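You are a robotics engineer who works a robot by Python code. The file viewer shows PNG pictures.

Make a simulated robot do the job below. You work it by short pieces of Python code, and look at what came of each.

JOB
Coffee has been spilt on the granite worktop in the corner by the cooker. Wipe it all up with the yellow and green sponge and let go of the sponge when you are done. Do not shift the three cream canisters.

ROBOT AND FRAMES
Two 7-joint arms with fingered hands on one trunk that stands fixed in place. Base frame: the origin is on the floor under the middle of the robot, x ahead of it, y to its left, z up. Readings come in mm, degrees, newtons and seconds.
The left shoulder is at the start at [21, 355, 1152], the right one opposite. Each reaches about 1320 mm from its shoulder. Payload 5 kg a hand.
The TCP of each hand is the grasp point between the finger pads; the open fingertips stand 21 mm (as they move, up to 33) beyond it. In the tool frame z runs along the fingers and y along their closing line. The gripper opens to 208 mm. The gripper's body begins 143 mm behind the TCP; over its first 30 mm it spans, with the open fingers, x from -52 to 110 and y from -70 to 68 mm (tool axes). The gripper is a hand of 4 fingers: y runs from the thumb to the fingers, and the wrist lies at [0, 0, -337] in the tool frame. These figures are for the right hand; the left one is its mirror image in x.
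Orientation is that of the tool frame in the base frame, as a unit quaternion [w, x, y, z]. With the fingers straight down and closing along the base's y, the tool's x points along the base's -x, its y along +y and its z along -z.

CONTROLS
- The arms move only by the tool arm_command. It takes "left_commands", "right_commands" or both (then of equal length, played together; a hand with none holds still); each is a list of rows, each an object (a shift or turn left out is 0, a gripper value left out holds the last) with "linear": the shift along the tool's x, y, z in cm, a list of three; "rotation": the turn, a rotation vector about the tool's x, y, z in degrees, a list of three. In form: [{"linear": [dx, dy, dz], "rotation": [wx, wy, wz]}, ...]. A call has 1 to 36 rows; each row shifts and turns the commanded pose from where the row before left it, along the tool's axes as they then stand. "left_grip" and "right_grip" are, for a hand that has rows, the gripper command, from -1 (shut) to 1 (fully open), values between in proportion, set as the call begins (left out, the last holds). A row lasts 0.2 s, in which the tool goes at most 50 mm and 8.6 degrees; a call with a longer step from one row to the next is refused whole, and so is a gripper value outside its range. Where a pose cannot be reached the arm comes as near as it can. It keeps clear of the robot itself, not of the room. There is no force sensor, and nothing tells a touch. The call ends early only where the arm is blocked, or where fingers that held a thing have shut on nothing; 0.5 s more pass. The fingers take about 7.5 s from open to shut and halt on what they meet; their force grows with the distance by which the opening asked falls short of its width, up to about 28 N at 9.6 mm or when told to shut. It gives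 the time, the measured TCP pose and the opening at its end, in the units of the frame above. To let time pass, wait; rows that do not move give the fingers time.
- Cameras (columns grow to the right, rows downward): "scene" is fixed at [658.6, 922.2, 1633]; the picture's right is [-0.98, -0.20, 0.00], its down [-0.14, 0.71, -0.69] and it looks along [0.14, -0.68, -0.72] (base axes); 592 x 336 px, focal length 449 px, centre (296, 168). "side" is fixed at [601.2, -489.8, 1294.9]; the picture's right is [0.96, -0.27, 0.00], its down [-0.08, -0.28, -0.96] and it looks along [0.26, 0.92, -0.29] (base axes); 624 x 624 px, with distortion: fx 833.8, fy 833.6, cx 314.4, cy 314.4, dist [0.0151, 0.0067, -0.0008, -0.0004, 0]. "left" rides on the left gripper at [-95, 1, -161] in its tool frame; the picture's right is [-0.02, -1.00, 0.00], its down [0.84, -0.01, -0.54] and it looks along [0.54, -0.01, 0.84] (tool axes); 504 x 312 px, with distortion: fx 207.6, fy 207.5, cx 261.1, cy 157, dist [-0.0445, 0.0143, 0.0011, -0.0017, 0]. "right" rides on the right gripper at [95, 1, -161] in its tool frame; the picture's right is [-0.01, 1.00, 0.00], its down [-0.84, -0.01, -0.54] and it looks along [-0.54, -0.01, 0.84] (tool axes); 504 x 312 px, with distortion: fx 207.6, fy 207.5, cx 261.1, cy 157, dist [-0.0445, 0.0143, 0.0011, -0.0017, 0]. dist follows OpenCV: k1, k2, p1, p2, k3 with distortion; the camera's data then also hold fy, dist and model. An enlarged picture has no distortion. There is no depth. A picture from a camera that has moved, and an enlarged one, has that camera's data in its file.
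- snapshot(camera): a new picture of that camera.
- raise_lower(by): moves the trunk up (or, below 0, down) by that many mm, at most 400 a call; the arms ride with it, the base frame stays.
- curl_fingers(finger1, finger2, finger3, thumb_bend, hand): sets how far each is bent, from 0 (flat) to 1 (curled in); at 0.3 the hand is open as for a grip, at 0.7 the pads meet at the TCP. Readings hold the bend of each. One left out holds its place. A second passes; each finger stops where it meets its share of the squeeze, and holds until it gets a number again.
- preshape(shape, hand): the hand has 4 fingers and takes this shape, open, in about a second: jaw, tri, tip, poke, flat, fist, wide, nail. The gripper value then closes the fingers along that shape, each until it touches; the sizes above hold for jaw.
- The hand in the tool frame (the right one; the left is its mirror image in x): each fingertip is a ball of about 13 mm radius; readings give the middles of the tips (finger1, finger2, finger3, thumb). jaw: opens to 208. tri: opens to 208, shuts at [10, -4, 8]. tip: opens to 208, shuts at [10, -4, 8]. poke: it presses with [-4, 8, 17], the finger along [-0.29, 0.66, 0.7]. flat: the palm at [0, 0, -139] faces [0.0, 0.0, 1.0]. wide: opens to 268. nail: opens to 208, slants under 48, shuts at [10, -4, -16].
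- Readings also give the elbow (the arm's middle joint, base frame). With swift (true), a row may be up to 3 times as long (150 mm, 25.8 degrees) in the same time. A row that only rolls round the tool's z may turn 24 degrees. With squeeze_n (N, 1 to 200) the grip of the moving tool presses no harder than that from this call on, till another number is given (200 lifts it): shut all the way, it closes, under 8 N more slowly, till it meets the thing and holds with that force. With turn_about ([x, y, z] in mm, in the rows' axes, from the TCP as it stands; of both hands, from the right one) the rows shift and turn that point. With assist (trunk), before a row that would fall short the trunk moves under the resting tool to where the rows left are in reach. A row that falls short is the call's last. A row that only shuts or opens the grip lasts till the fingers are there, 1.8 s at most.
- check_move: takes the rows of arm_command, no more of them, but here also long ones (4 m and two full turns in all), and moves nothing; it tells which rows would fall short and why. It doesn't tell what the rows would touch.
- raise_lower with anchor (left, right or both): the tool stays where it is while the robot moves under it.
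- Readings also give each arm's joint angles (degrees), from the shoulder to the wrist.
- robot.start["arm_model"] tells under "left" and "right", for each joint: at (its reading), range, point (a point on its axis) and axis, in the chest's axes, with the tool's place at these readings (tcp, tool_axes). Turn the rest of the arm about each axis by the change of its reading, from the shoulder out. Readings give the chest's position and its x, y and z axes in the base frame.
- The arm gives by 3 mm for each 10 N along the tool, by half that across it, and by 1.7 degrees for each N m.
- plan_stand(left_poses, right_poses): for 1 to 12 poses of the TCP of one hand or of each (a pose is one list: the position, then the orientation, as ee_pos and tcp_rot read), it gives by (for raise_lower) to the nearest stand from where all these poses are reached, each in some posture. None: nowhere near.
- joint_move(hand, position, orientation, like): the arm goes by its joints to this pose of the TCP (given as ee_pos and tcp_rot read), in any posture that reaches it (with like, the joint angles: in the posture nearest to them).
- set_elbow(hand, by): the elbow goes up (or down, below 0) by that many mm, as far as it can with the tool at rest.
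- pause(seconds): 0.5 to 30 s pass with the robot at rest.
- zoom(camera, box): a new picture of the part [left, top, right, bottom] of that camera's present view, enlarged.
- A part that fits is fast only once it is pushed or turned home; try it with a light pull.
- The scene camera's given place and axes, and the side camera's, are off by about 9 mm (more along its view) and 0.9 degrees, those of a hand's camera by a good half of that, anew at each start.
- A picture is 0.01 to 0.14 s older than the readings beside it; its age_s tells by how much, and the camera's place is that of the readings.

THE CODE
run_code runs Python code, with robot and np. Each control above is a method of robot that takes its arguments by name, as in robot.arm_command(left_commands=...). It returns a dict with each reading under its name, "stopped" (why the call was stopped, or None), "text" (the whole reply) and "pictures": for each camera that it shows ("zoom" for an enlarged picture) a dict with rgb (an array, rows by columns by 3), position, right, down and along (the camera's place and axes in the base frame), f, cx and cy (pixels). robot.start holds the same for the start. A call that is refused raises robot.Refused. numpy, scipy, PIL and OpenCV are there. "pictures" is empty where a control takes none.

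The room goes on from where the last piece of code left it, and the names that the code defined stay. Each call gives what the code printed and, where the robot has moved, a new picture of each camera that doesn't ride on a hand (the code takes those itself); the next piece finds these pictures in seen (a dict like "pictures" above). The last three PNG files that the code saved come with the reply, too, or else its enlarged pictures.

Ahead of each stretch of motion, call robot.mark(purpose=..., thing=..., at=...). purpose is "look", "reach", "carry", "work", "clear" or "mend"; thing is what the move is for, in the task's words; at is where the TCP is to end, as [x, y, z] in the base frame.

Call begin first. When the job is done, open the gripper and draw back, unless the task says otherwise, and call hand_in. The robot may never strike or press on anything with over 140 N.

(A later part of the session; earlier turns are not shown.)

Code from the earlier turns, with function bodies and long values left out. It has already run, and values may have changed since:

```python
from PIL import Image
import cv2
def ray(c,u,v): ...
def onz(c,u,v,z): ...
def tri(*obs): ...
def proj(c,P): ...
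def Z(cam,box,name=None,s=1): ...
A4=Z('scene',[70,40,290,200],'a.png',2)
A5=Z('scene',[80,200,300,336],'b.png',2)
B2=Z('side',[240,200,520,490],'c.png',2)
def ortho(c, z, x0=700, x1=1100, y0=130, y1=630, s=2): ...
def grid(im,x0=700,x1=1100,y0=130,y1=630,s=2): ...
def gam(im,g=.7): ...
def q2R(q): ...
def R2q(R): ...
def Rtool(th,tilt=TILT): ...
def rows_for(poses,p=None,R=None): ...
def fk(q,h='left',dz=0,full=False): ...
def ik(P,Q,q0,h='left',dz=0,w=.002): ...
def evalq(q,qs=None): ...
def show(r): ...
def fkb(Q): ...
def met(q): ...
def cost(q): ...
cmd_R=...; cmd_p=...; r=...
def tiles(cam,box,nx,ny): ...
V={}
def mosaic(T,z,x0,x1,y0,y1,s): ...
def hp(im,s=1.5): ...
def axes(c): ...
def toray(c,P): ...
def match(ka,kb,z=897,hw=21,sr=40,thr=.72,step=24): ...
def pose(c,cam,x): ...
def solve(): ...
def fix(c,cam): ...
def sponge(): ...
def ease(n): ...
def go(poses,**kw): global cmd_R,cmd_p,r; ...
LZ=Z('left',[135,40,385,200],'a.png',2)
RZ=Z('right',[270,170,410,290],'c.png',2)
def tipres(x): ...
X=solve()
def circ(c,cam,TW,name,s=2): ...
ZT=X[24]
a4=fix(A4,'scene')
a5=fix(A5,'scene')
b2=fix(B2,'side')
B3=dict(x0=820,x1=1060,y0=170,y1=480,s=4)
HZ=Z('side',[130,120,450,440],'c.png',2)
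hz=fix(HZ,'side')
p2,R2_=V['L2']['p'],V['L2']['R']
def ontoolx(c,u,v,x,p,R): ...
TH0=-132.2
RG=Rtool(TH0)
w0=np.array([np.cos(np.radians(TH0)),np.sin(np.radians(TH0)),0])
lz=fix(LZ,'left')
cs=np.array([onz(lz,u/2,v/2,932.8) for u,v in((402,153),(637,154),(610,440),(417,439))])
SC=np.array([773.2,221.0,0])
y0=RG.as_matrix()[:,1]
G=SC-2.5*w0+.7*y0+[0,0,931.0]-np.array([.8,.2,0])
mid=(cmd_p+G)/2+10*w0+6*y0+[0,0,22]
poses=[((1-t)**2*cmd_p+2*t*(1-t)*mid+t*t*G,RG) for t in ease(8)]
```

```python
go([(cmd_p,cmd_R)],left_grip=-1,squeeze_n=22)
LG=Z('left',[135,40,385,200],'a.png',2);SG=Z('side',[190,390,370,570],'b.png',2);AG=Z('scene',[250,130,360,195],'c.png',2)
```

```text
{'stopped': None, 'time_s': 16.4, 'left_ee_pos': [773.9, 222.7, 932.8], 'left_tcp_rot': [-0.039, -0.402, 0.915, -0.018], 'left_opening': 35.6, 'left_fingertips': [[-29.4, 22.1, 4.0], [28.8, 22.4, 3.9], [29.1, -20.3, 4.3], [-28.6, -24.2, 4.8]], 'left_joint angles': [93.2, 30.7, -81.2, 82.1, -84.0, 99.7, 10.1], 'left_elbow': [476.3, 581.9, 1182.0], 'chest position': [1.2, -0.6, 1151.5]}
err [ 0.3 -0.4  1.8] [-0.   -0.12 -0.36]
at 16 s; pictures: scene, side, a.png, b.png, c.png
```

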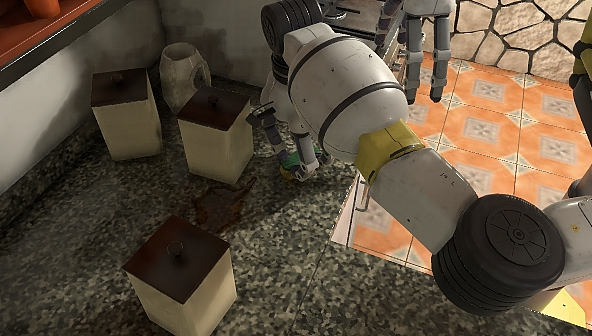

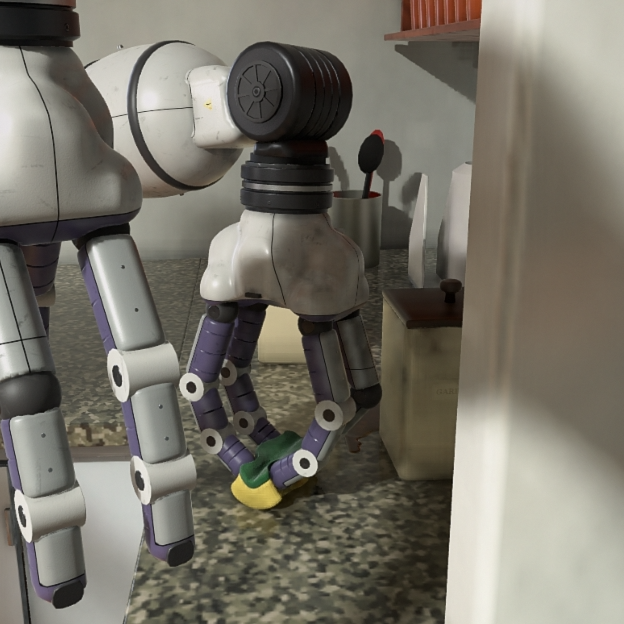

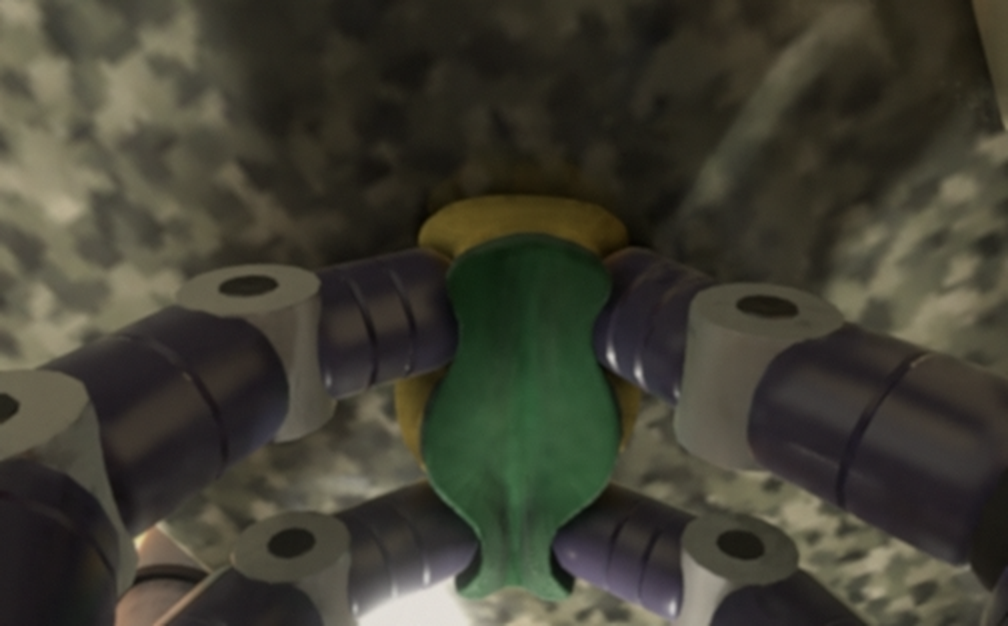

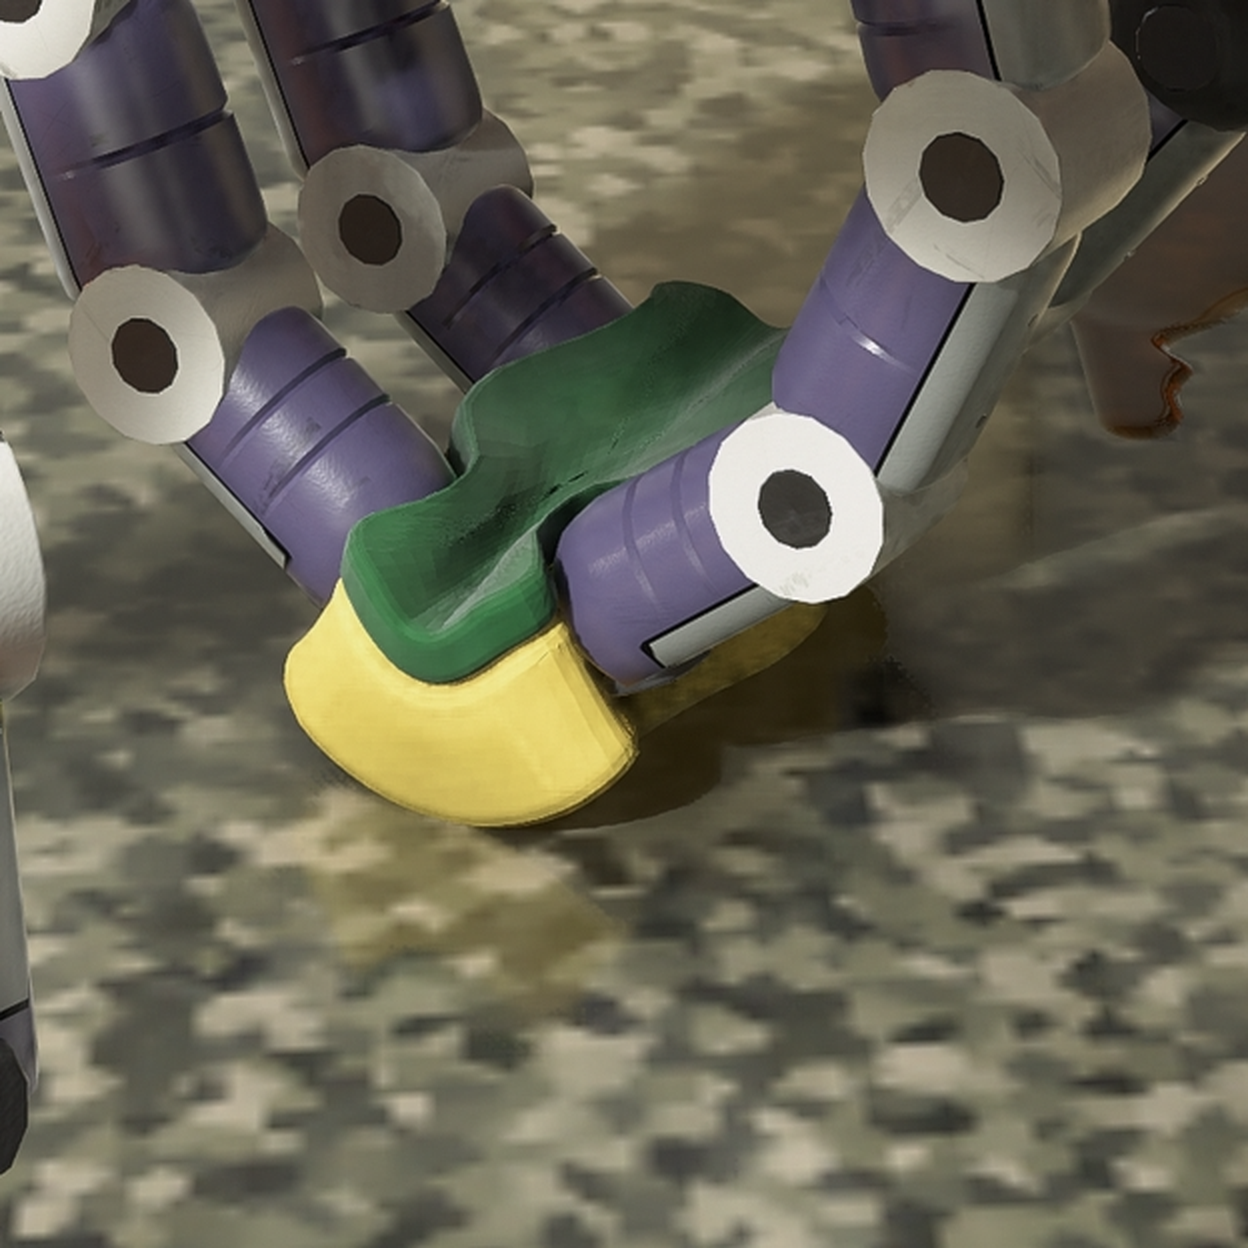

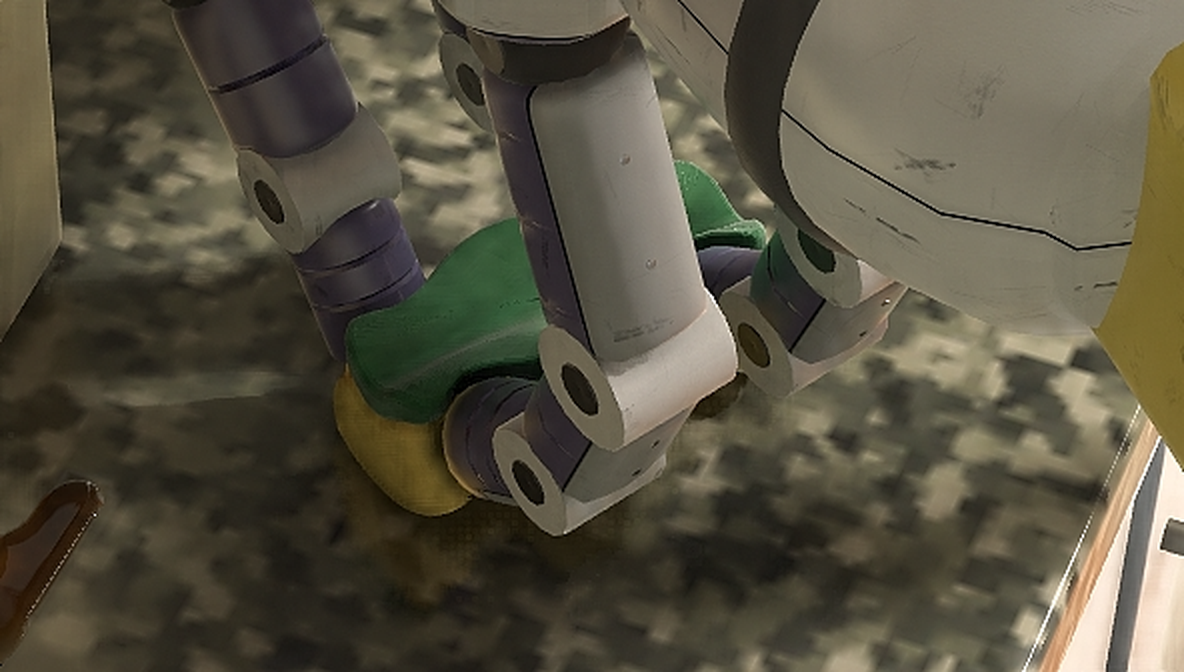

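```python
robot.mark(purpose='mend',thing='yellow and green sponge',at=cmd_p.tolist())
go([(cmd_p,cmd_R)],left_grip=-0.54)
LG=Z('left',[135,40,385,200],'a.png',2);SG=Z('side',[190,390,370,570],'b.png',2);AG=Z('scene',[250,130,360,195],'c.png',2)
```

```text
{'stopped': None, 'time_s': 18.1, 'left_ee_pos': [774.0, 222.8, 932.4], 'left_tcp_rot': [-0.039, -0.402, 0.915, -0.018], 'left_opening': 40.4, 'left_fingertips': [[-28.3, 28.9, 6.4], [29.1, 29.5, 7.3], [29.2, -29.1, 6.8], [-28.6, -32.0, 8.0]], 'left_joint angles': [93.2, 30.7, -81.2, 82.1, -84.1, 99.7, 10.1], 'left_elbow': [476.3, 581.9, 1182.0], 'chest position': [1.2, -0.6, 1151.5]}
err [ 0.4 -0.3  1.4] [-0.   -0.12 -0.36]
at 18 s; pictures: scene, side, a.png, b.png, c.png
```

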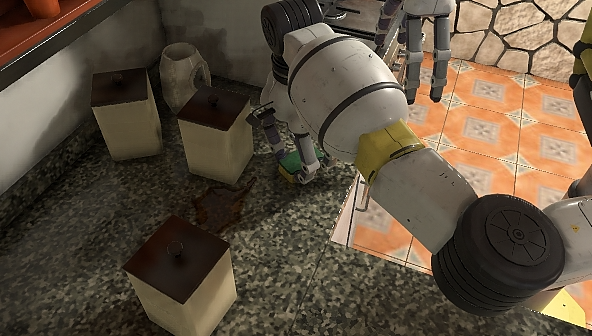

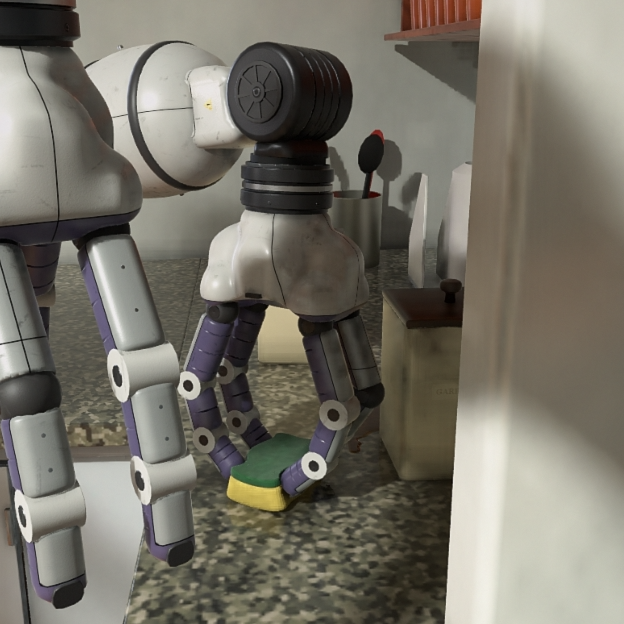

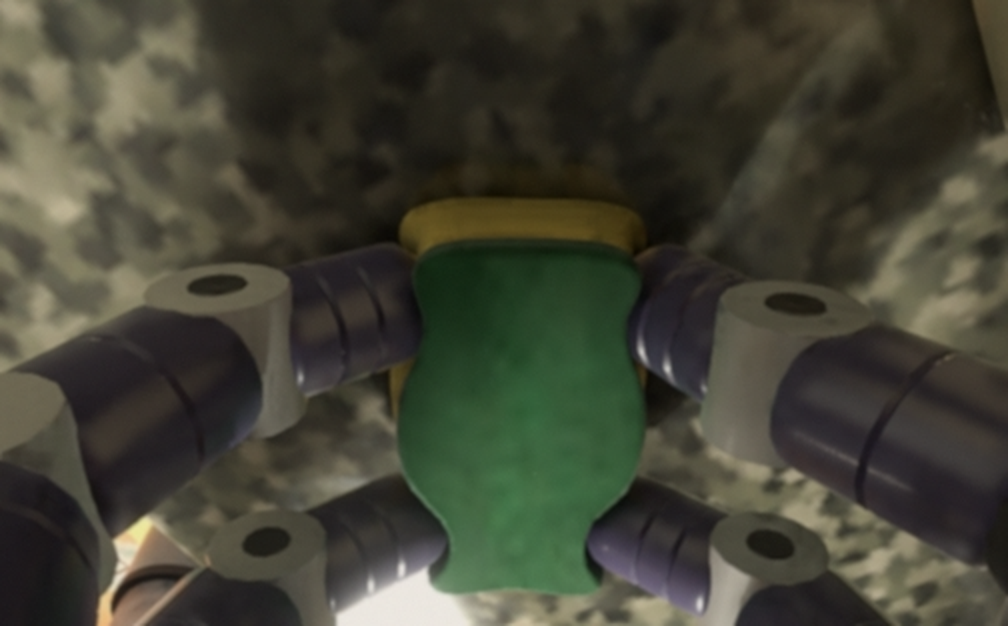

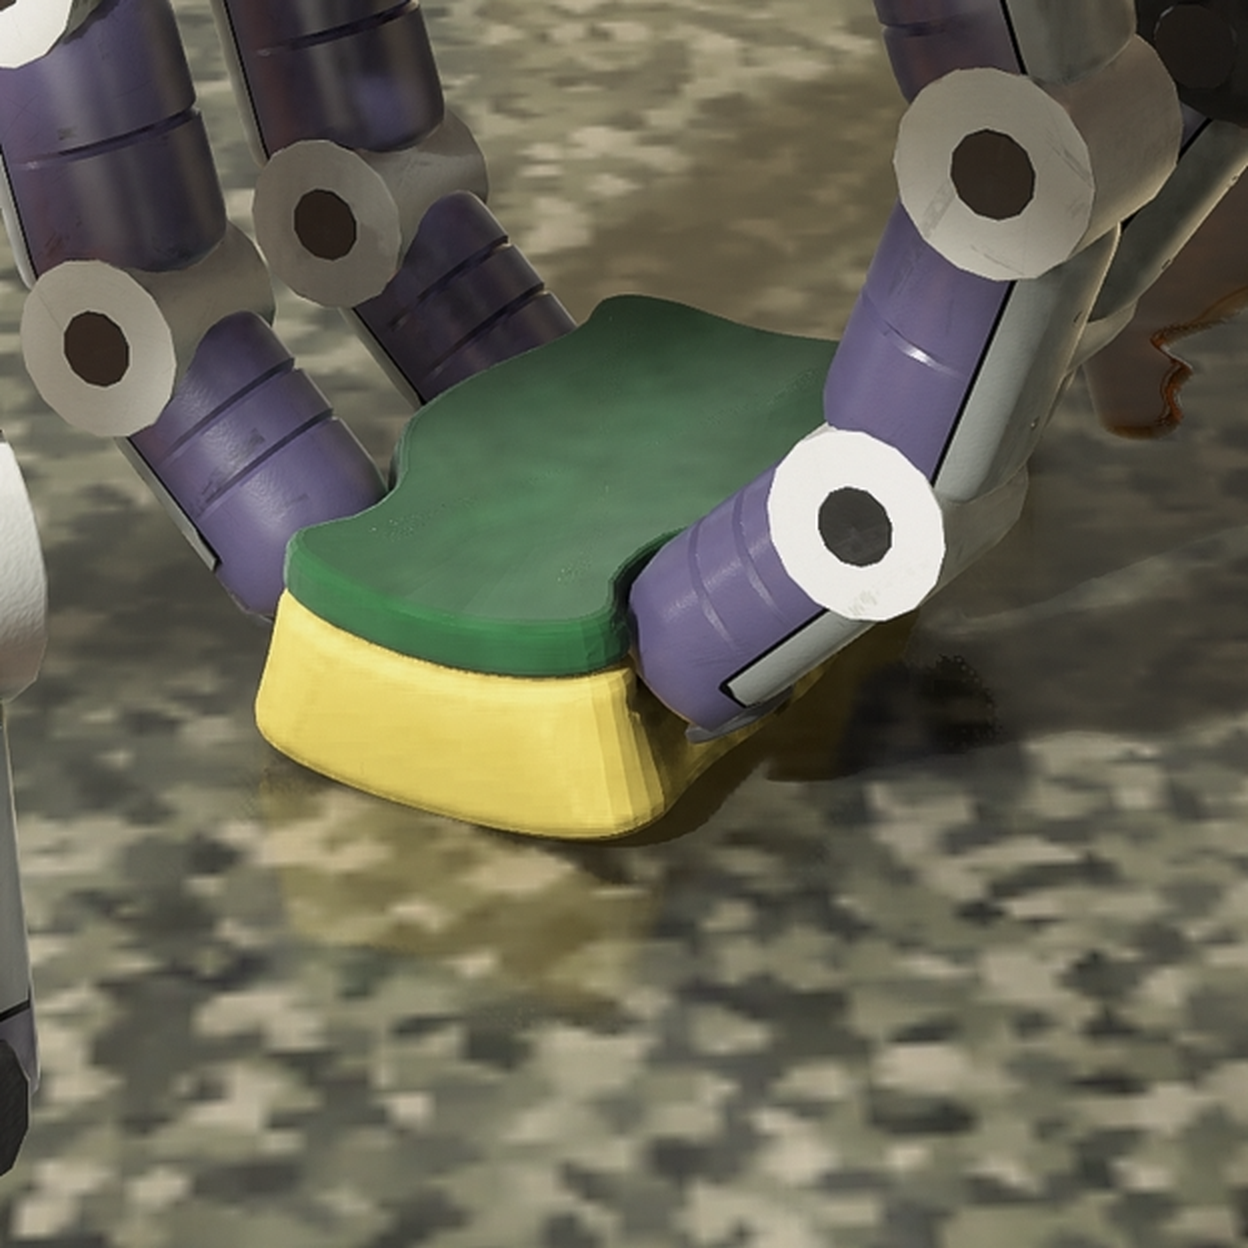

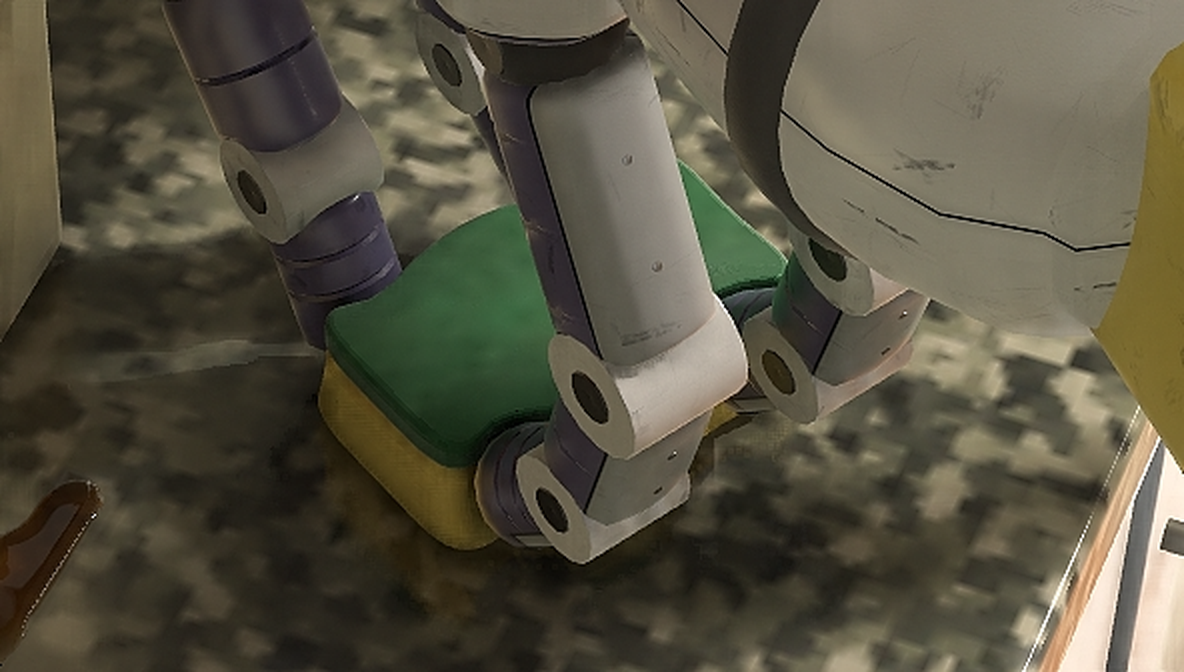

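```python
sg=fix(SG,'side');pg,Rg=np.array(r['left_ee_pos']),q2R(r['left_tcp_rot'])
print('knuckles',ontoolx(sg,855/2,527/2,43,pg,Rg),ontoolx(sg,992/2,174/2,44,pg,Rg))
t_=np.linspace(0,6.283,16,endpoint=False)
HP=[]
for sx in(-1,1):
  for sy in(-1,1):
    for (y,z,rad) in ((31,7,13),(45,-4,13),(60,-16,13),(69,-43,13),(81,-70,15),(64,-106,15),(47,-142,13)):
      for x in (14,29,42 if z>-10 else 44.5): HP+=[[sx*x,sy*y+rad*np.cos(a),z+rad*np.sin(a)] for a in t_]
for z in(-139,-150,-170):
    HP+=[[x,y,z] for x in np.linspace(-56,56,9) for y in np.linspace(-74,74,13)]+[[x,y,z-4] for x in(-112,-80) for y in(-22,0,22)]
HP=np.array(HP)
CAN={'A':([953.8,241.9],-9.0),'C':([897,591],-18.4),'B':([1171.5,218.5],25)}
def sdf(P,name,h=56.5,top=1069):
    c,a=CAN[name];a=np.radians(a);L=(P[:,:2]-c)@np.array([[np.cos(a),-np.sin(a)],[np.sin(a),np.cos(a)]])
    d=np.c_[np.abs(L)-h,P[:,2]-top];o=np.linalg.norm(np.maximum(d,0),axis=1)+np.minimum(d.max(1),0)
    return np.minimum(o,np.linalg.norm(P-[c[0],c[1],1085],axis=1)-15)
def foot(p,th,a0=-44,a1=49,hw=32,n=21):
    w=np.array([np.cos(np.radians(th)),np.sin(np.radians(th))]);v=np.array([-w[1],w[0]])
    C=[np.array(p[:2])+a*w+b*v for a,b in((a0,-hw),(a1,-hw),(a1,hw),(a0,hw))]
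    return np.array(C),np.vstack([np.linspace(C[i],C[(i+1)%4],n) for i in range(4)])
def heading(R): x=R.as_matrix()[:,0];return np.degrees(np.arctan2(x[1],x[0]))
def clear(poses):
    o=[]
    for p,R in poses:
        W=np.array(p)+R.apply(HP);F=foot(p,heading(R))[1];F=np.c_[F,np.full(len(F),915)]
        o.append([sdf(W,'A').min(),sdf(F,'A',55.5).min(),sdf(W,'C').min(),sdf(W,'B').min()])
    return np.array(o).round(1)
SP=np.array([[983.8,365],[972.5,347.5],[960,317.5],[947.5,313.8],[927.5,306.3],[910,311],[896,307.5],[882,298.8],[882.5,288.8],[873.8,270],[867.5,266.8],[863.3,273.8],[870,313.8],[873.8,330],[870.8,350],[873,372.5],[865.5,391],[881,407.5],[903.8,435],[945,426],[957.5,415],[967,385]])
def bez(P,t):
    P=[np.array(p,float) for p in P]
    while len(P)>1: P=[a*(1-t)+b*t for a,b in zip(P,P[1:])]
    return P[0]
ZW=930.
start=np.array([836,412,ZW])
carry=[(bez([cmd_p,cmd_p+[-8,10,32],[755,400,965],start+[-25,3,14],start],t),Rtool(TH0+(-99-TH0)*t,5-1*t)) for t in ease(12)]
stroke1=[(start+(np.array([972,398,ZW])-start)*t,Rtool(-99,4)) for t in np.arange(1,15)/14]
print(clear(carry).T);print(clear(stroke1).min(0))
print([p.round(0).tolist() for p,_ in carry])
print(robot.check_move(left_commands=rows_for(carry+stroke1))['text'])
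```

```text
knuckles [ 43.  -58.5 -17.9] [ 44.  -75.7 -69.1]
[[ 11.3  13.9  18.5  24.1  28.2  40.1  40.8  36.3  41.7  48.   48.6  48.7]
 [ 69.7  73.1  78.9  85.8  92.8 105.1 105.9  96.5  86.5  78.3  73.2  71.5]
 [207.3 201.3 185.5 157.9 122.3  85.8  55.   32.9  18.2  11.5   9.4   8.9]
 [223.3 222.4 220.9 221.3 226.9 237.2 239.4 230.7 220.7 212.3 206.9 205.1]]
[ 47.7  48.2  -4.1 104.1]
[[773.0, 224.0, 933.0], [771.0, 231.0, 940.0], [769.0, 248.0, 947.0], [768.0, 277.0, 953.0], [771.0, 314.0, 956.0], [778.0, 352.0, 955.0], [789.0, 382.0, 951.0], [804.0, 401.0, 945.0], [817.0, 409.0, 939.0], [828.0, 412.0, 934.0], [834.0, 412.0, 931.0], [836.0, 412.0, 930.0]]
every row is in reach
left fingertips at the last pose, as now bent (base frame): [[945.0, 430.0, 919.0], [936.0, 373.0, 924.0], [1001.0, 363.0, 924.0], [1011.0, 420.0, 919.0]]
at 18 s; pictures: scene, side
```

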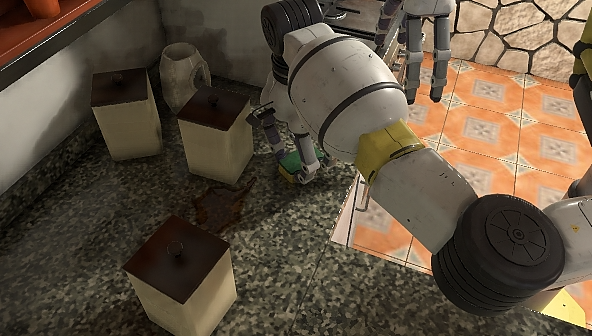

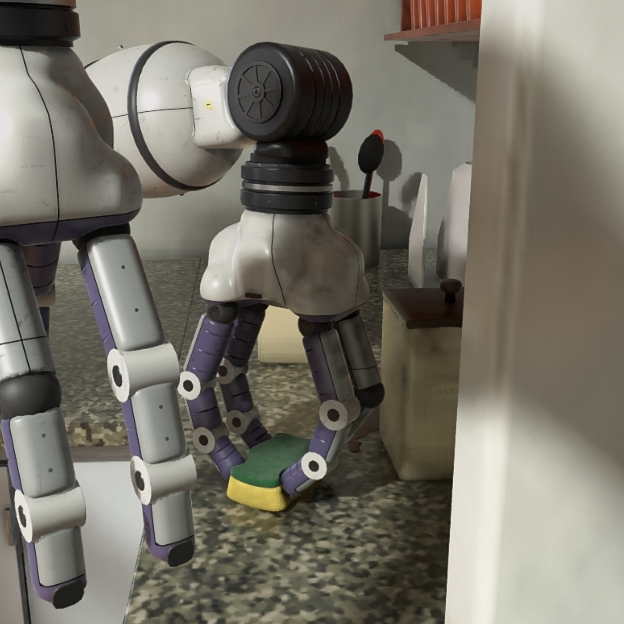

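```python
CZ=Z('scene',[215,85,314,141]);cz=fix(CZ,'scene')
im=np.array(Image.fromarray(gam(CZ['rgb'],.55)).resize((1776,1008),Image.LANCZOS))
c0=np.array([-95,1,-161.]);ri=np.array([-.02,-1,0]);dn=np.array([.84,-.01,-.54]);al=np.array([.54,-.01,.84])
bx=np.array([c0+a*ri+b*dn+c*al for a in(-12,12) for b in(-12,12) for c in(-20,0)])
for P,(u,v) in zip(np.vstack([bx,c0]),proj(cz,pg+Rg.apply(np.vstack([bx,c0])))*3):
    cv2.circle(im,(int(u),int(v)),4,(255,0,0),-1);cv2.putText(im,str(P.round(0).astype(int)),(int(u)+5,int(v)),0,.5,(255,255,0),1)
Image.fromarray(im[100:800,400:1400]).save('a.png')
```

```text
at 18 s; pictures: a.png
```

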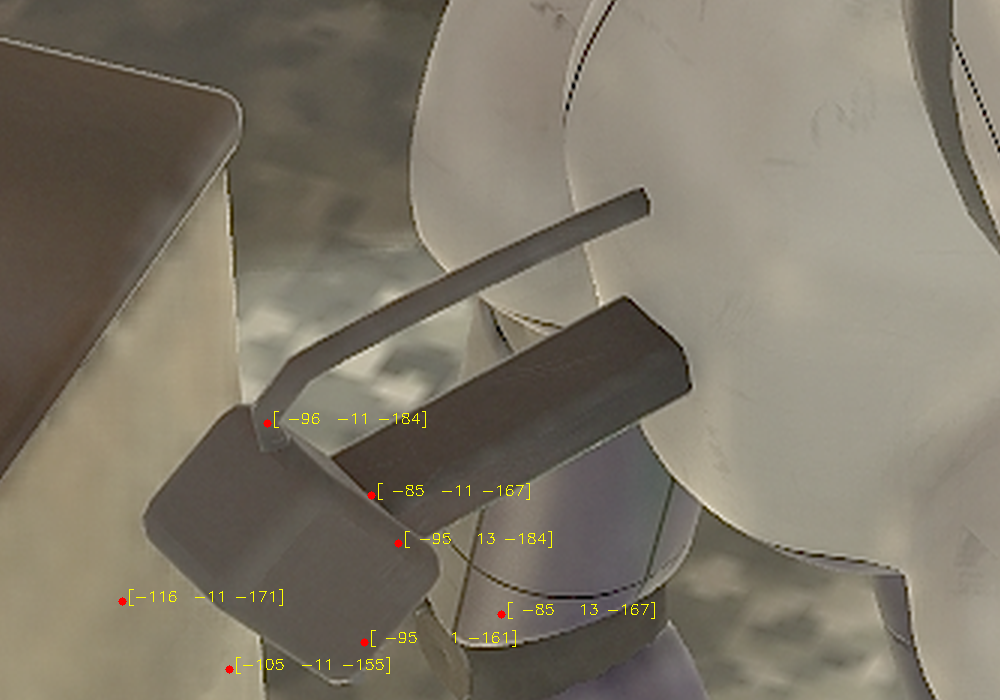

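```python
HP=HP[~((HP[:,0]<-70)&(HP[:,2]>-150))]
start=np.array([836,405,ZW])
carry=[(bez([cmd_p,cmd_p+[-8,10,32],[755,392,965],start+[-25,0,14],start],t),Rtool(TH0+(-99-TH0)*t,5-.5*t)) for t in ease(12)]
stroke1=[(bez([start,[920,404,ZW],[968,392,ZW]],t),Rtool(-99,4.5)) for t in np.arange(1,16)/15]
print(clear(carry).min(0),clear(stroke1).min(0))
assert clear(carry+stroke1).min()>6
robot.mark(purpose='carry',thing='yellow and green sponge',at=start.tolist())
go(carry,left_grip=-0.50)
SL=Z('side',[200,330,400,480],'a.png',2)
if not r['stopped'] and r['left_opening']>30:
    robot.mark(purpose='work',thing='spilt coffee',at=stroke1[-1][0].tolist())
    go(stroke1)
    Z('side',[260,300,460,480],'b.png',2);Z('left',[0,0,504,312],'c.png',2)
```

```text
[ 11.3  66.4  14.7 201.6] [ 43.   44.5   5.7 100.8]
Traceback (most recent call last):
  File "code25", line 7, in <module>
    assert clear(carry+stroke1).min()>6
           ^^^^^^^^^^^^^^^^^^^^^^^^^^^^
AssertionError
at 18 s; pictures: none, as the robot has not moved
```

```python
robot.mark(purpose='carry',thing='yellow and green sponge',at=start.tolist())
go(carry,left_grip=-0.50)
SL=Z('side',[200,330,400,480],'a.png',2)
if not r['stopped'] and r['left_opening']>30:
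    robot.mark(purpose='work',thing='spilt coffee',at=stroke1[-1][0].tolist())
    go(stroke1)
    Z('side',[260,300,460,480],'b.png',2);Z('left',[0,0,504,312],'c.png',2)
```

```text
{'stopped': None, 'time_s': 21.4, 'left_ee_pos': [835.8, 404.1, 931.7], 'left_tcp_rot': [-0.031, -0.649, 0.76, -0.026], 'left_opening': 49.5, 'left_fingertips': [[-29.7, 39.7, 8.6], [29.0, 38.2, 8.5], [28.6, -37.9, 8.4], [-28.9, -36.7, 8.2]], 'left_joint angles': [93.7, 39.9, -82.1, 73.1, -86.1, 98.7, 25.0], 'left_elbow': [433.0, 653.8, 1183.1], 'chest position': [1.2, -0.6, 1151.1]}
err [-0.2 -0.9  1.7] [-0.13  0.06 -0.01]
{'stopped': None, 'time_s': 24.9, 'left_ee_pos': [967.6, 392.7, 930.2], 'left_tcp_rot': [-0.032, -0.648, 0.76, -0.026], 'left_opening': 49.0, 'left_fingertips': [[-29.7, 39.7, 8.6], [29.0, 38.2, 8.5], [28.6, -38.4, 9.6], [-29.4, -37.8, 9.2]], 'left_joint angles': [95.4, 19.5, -83.7, 33.0, -89.4, 98.3, 5.0], 'left_elbow': [508.7, 490.7, 1196.5], 'chest position': [1.3, -0.6, 1151.0]}
err [-0.4  0.7  0.2] [-0.21  0.15 -0.1 ]
at 25 s; pictures: scene, side, a.png, b.png, c.png
```

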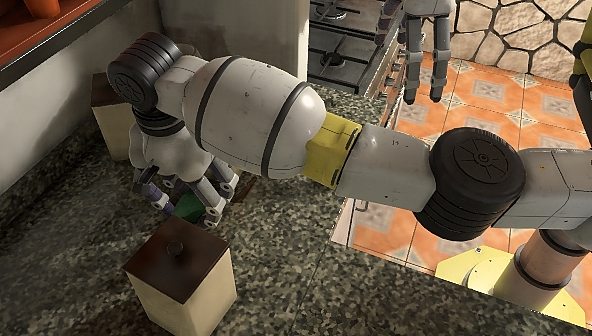

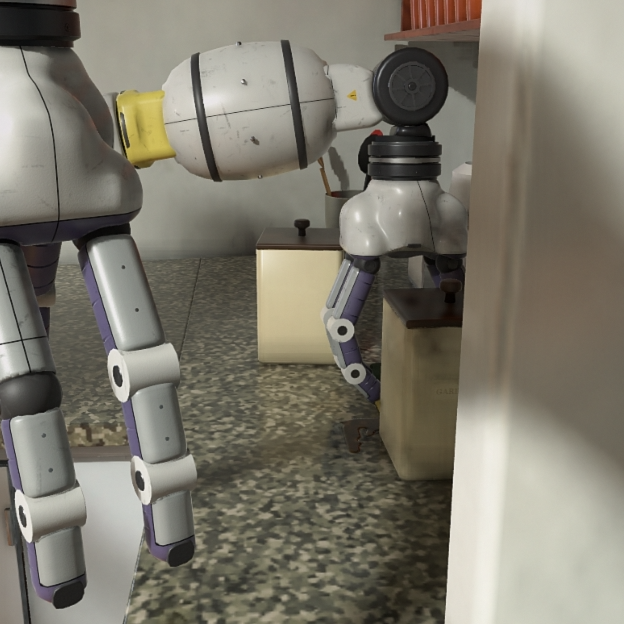

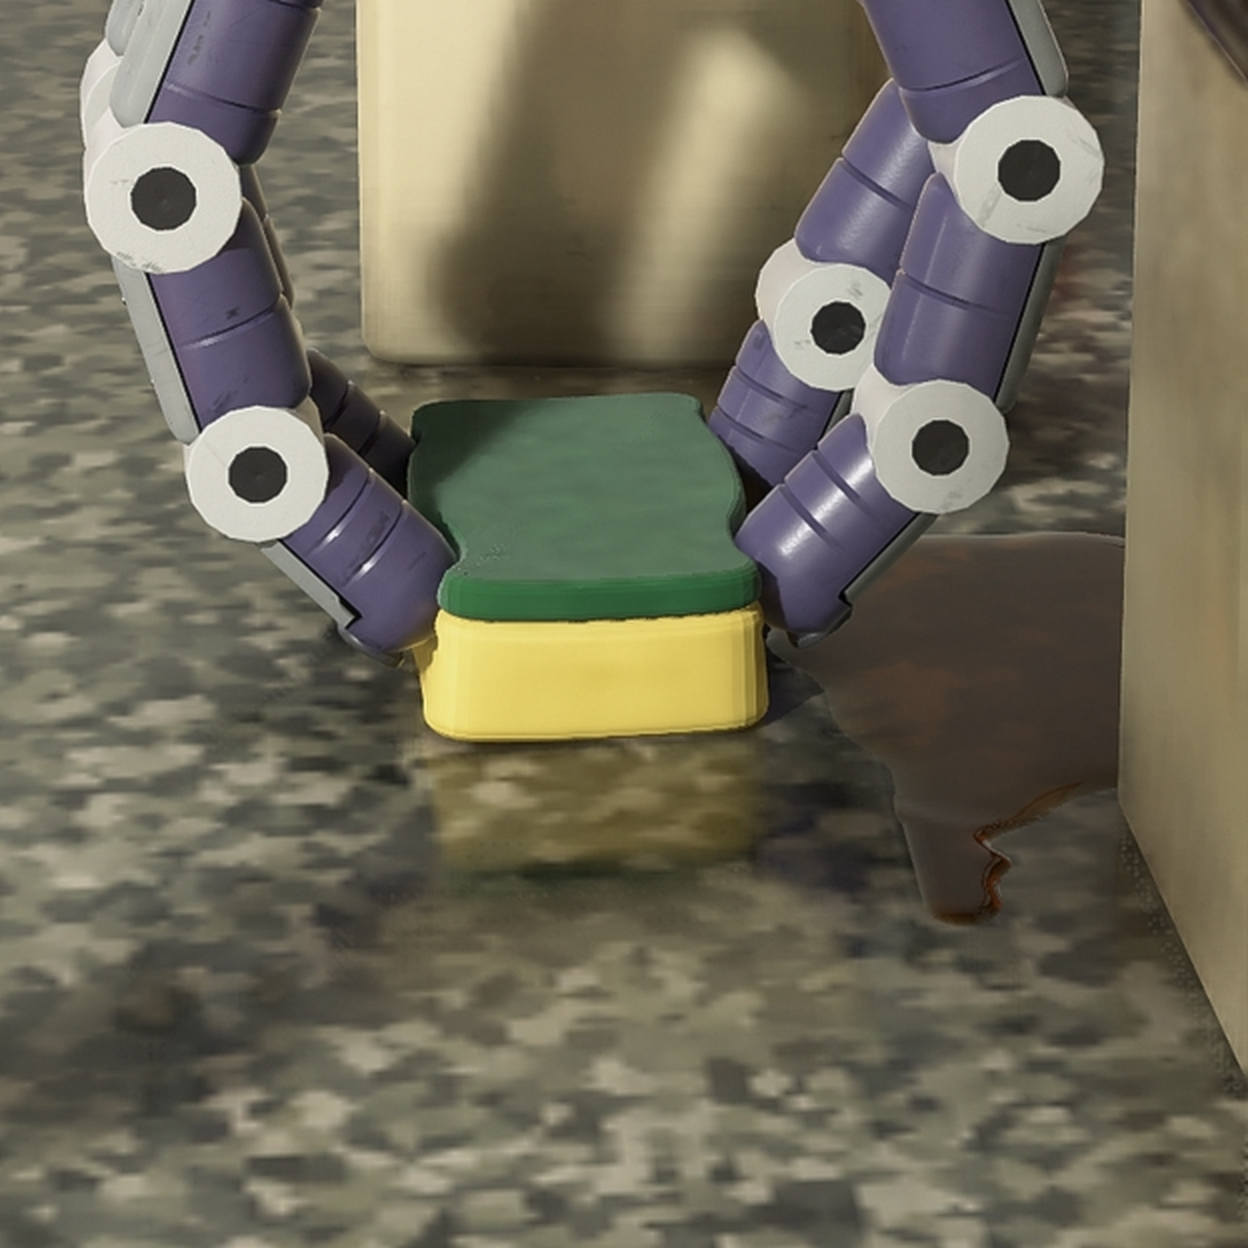

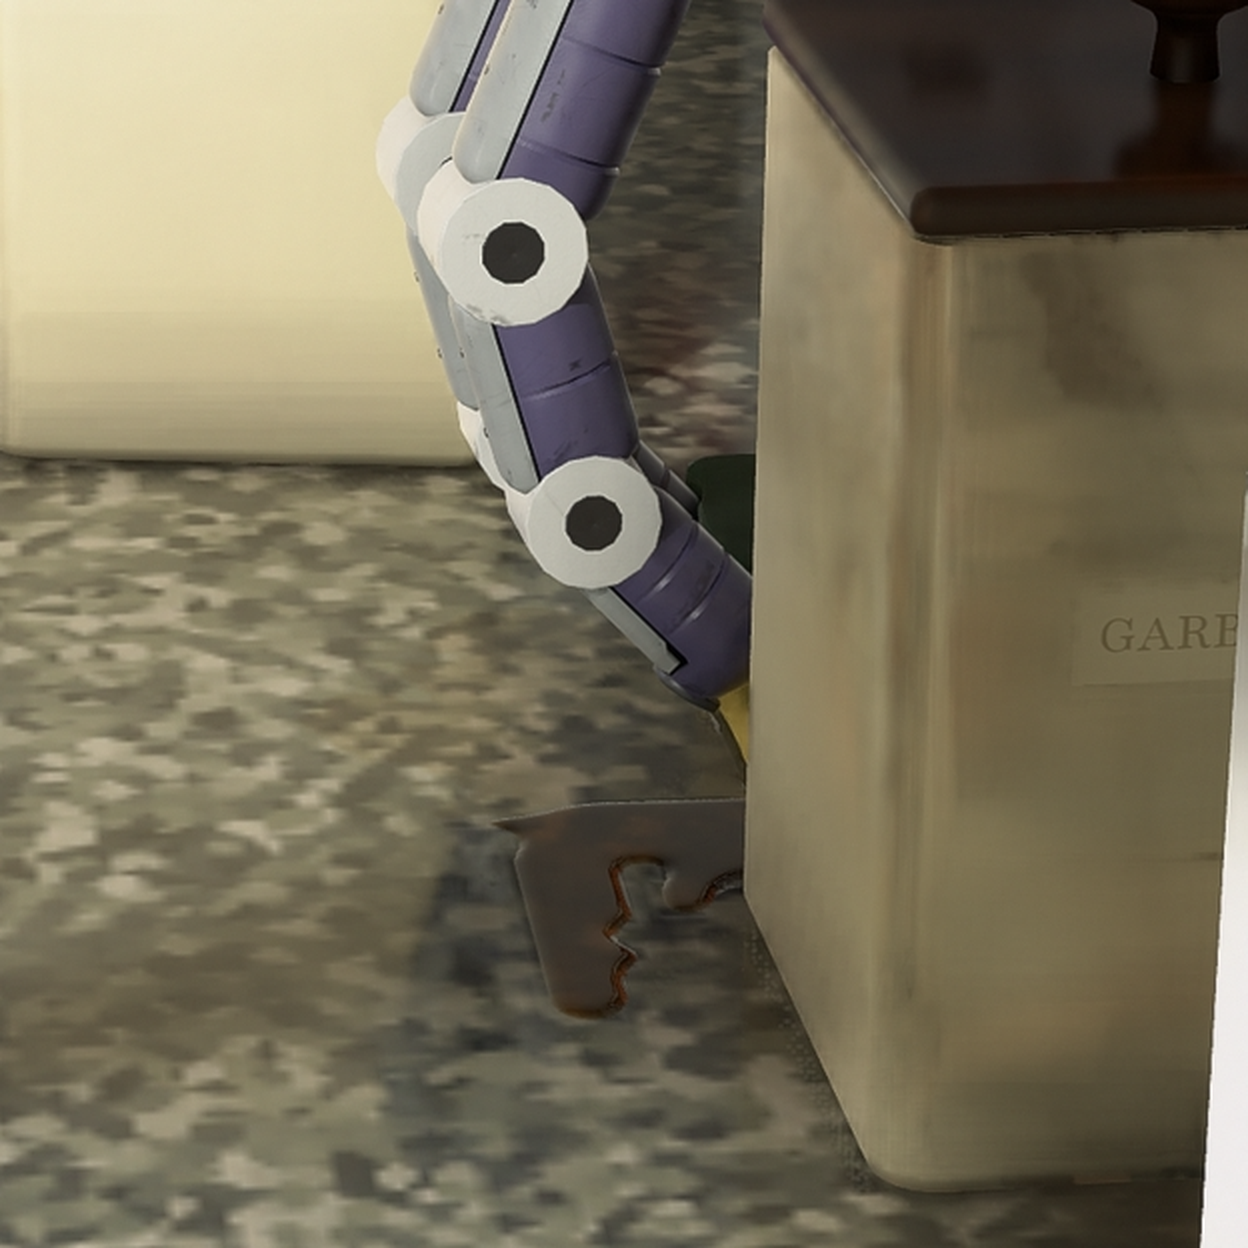

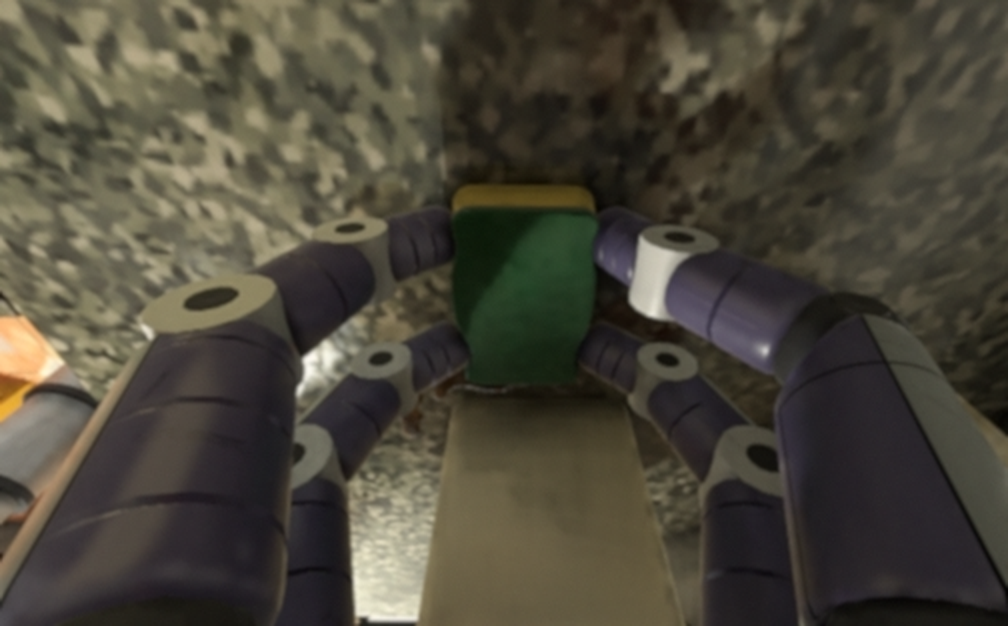

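```python
p3,R3=np.array(r['left_ee_pos']),q2R(r['left_tcp_rot'])
L3=Z('left',[190,150,330,237]);Image.fromarray(gam(L3['rgb'],.6)).resize((1512,936),Image.LANCZOS).save('a.png')
Rr=tiles('right',[300,215,390,290],1,1);Sc=tiles('scene',[160,160,280,245],1,1)
Image.fromarray(grid(gam(mosaic([fix(c,'right') for c in Rr],ZT,**B3),.6),**B3)).save('b.png')
Image.fromarray(grid(gam(mosaic([fix(c,'scene') for c in Sc],ZT,**B3),.5),**B3)).save('c.png')
sl_=fix(SL,'side');ps=np.array([835.8,404.1,931.7]);w9=np.array([np.cos(np.radians(-99)),np.sin(np.radians(-99)),0]);v9=np.array([-w9[1],w9[0],0])
for u,v in((460,742),(600,739),(740,730)): P=onz(sl_,u/2,v/2,ZT+.5)-ps;print('front bottom',P@w9,P@v9)
```

```text
front bottom 47.937437478505636 -26.894037579597917
front bottom 49.44648536492525 -1.4196250283859624
front bottom 48.349221604884804 24.468481302485618
at 25 s; pictures: a.png, b.png, c.png
```

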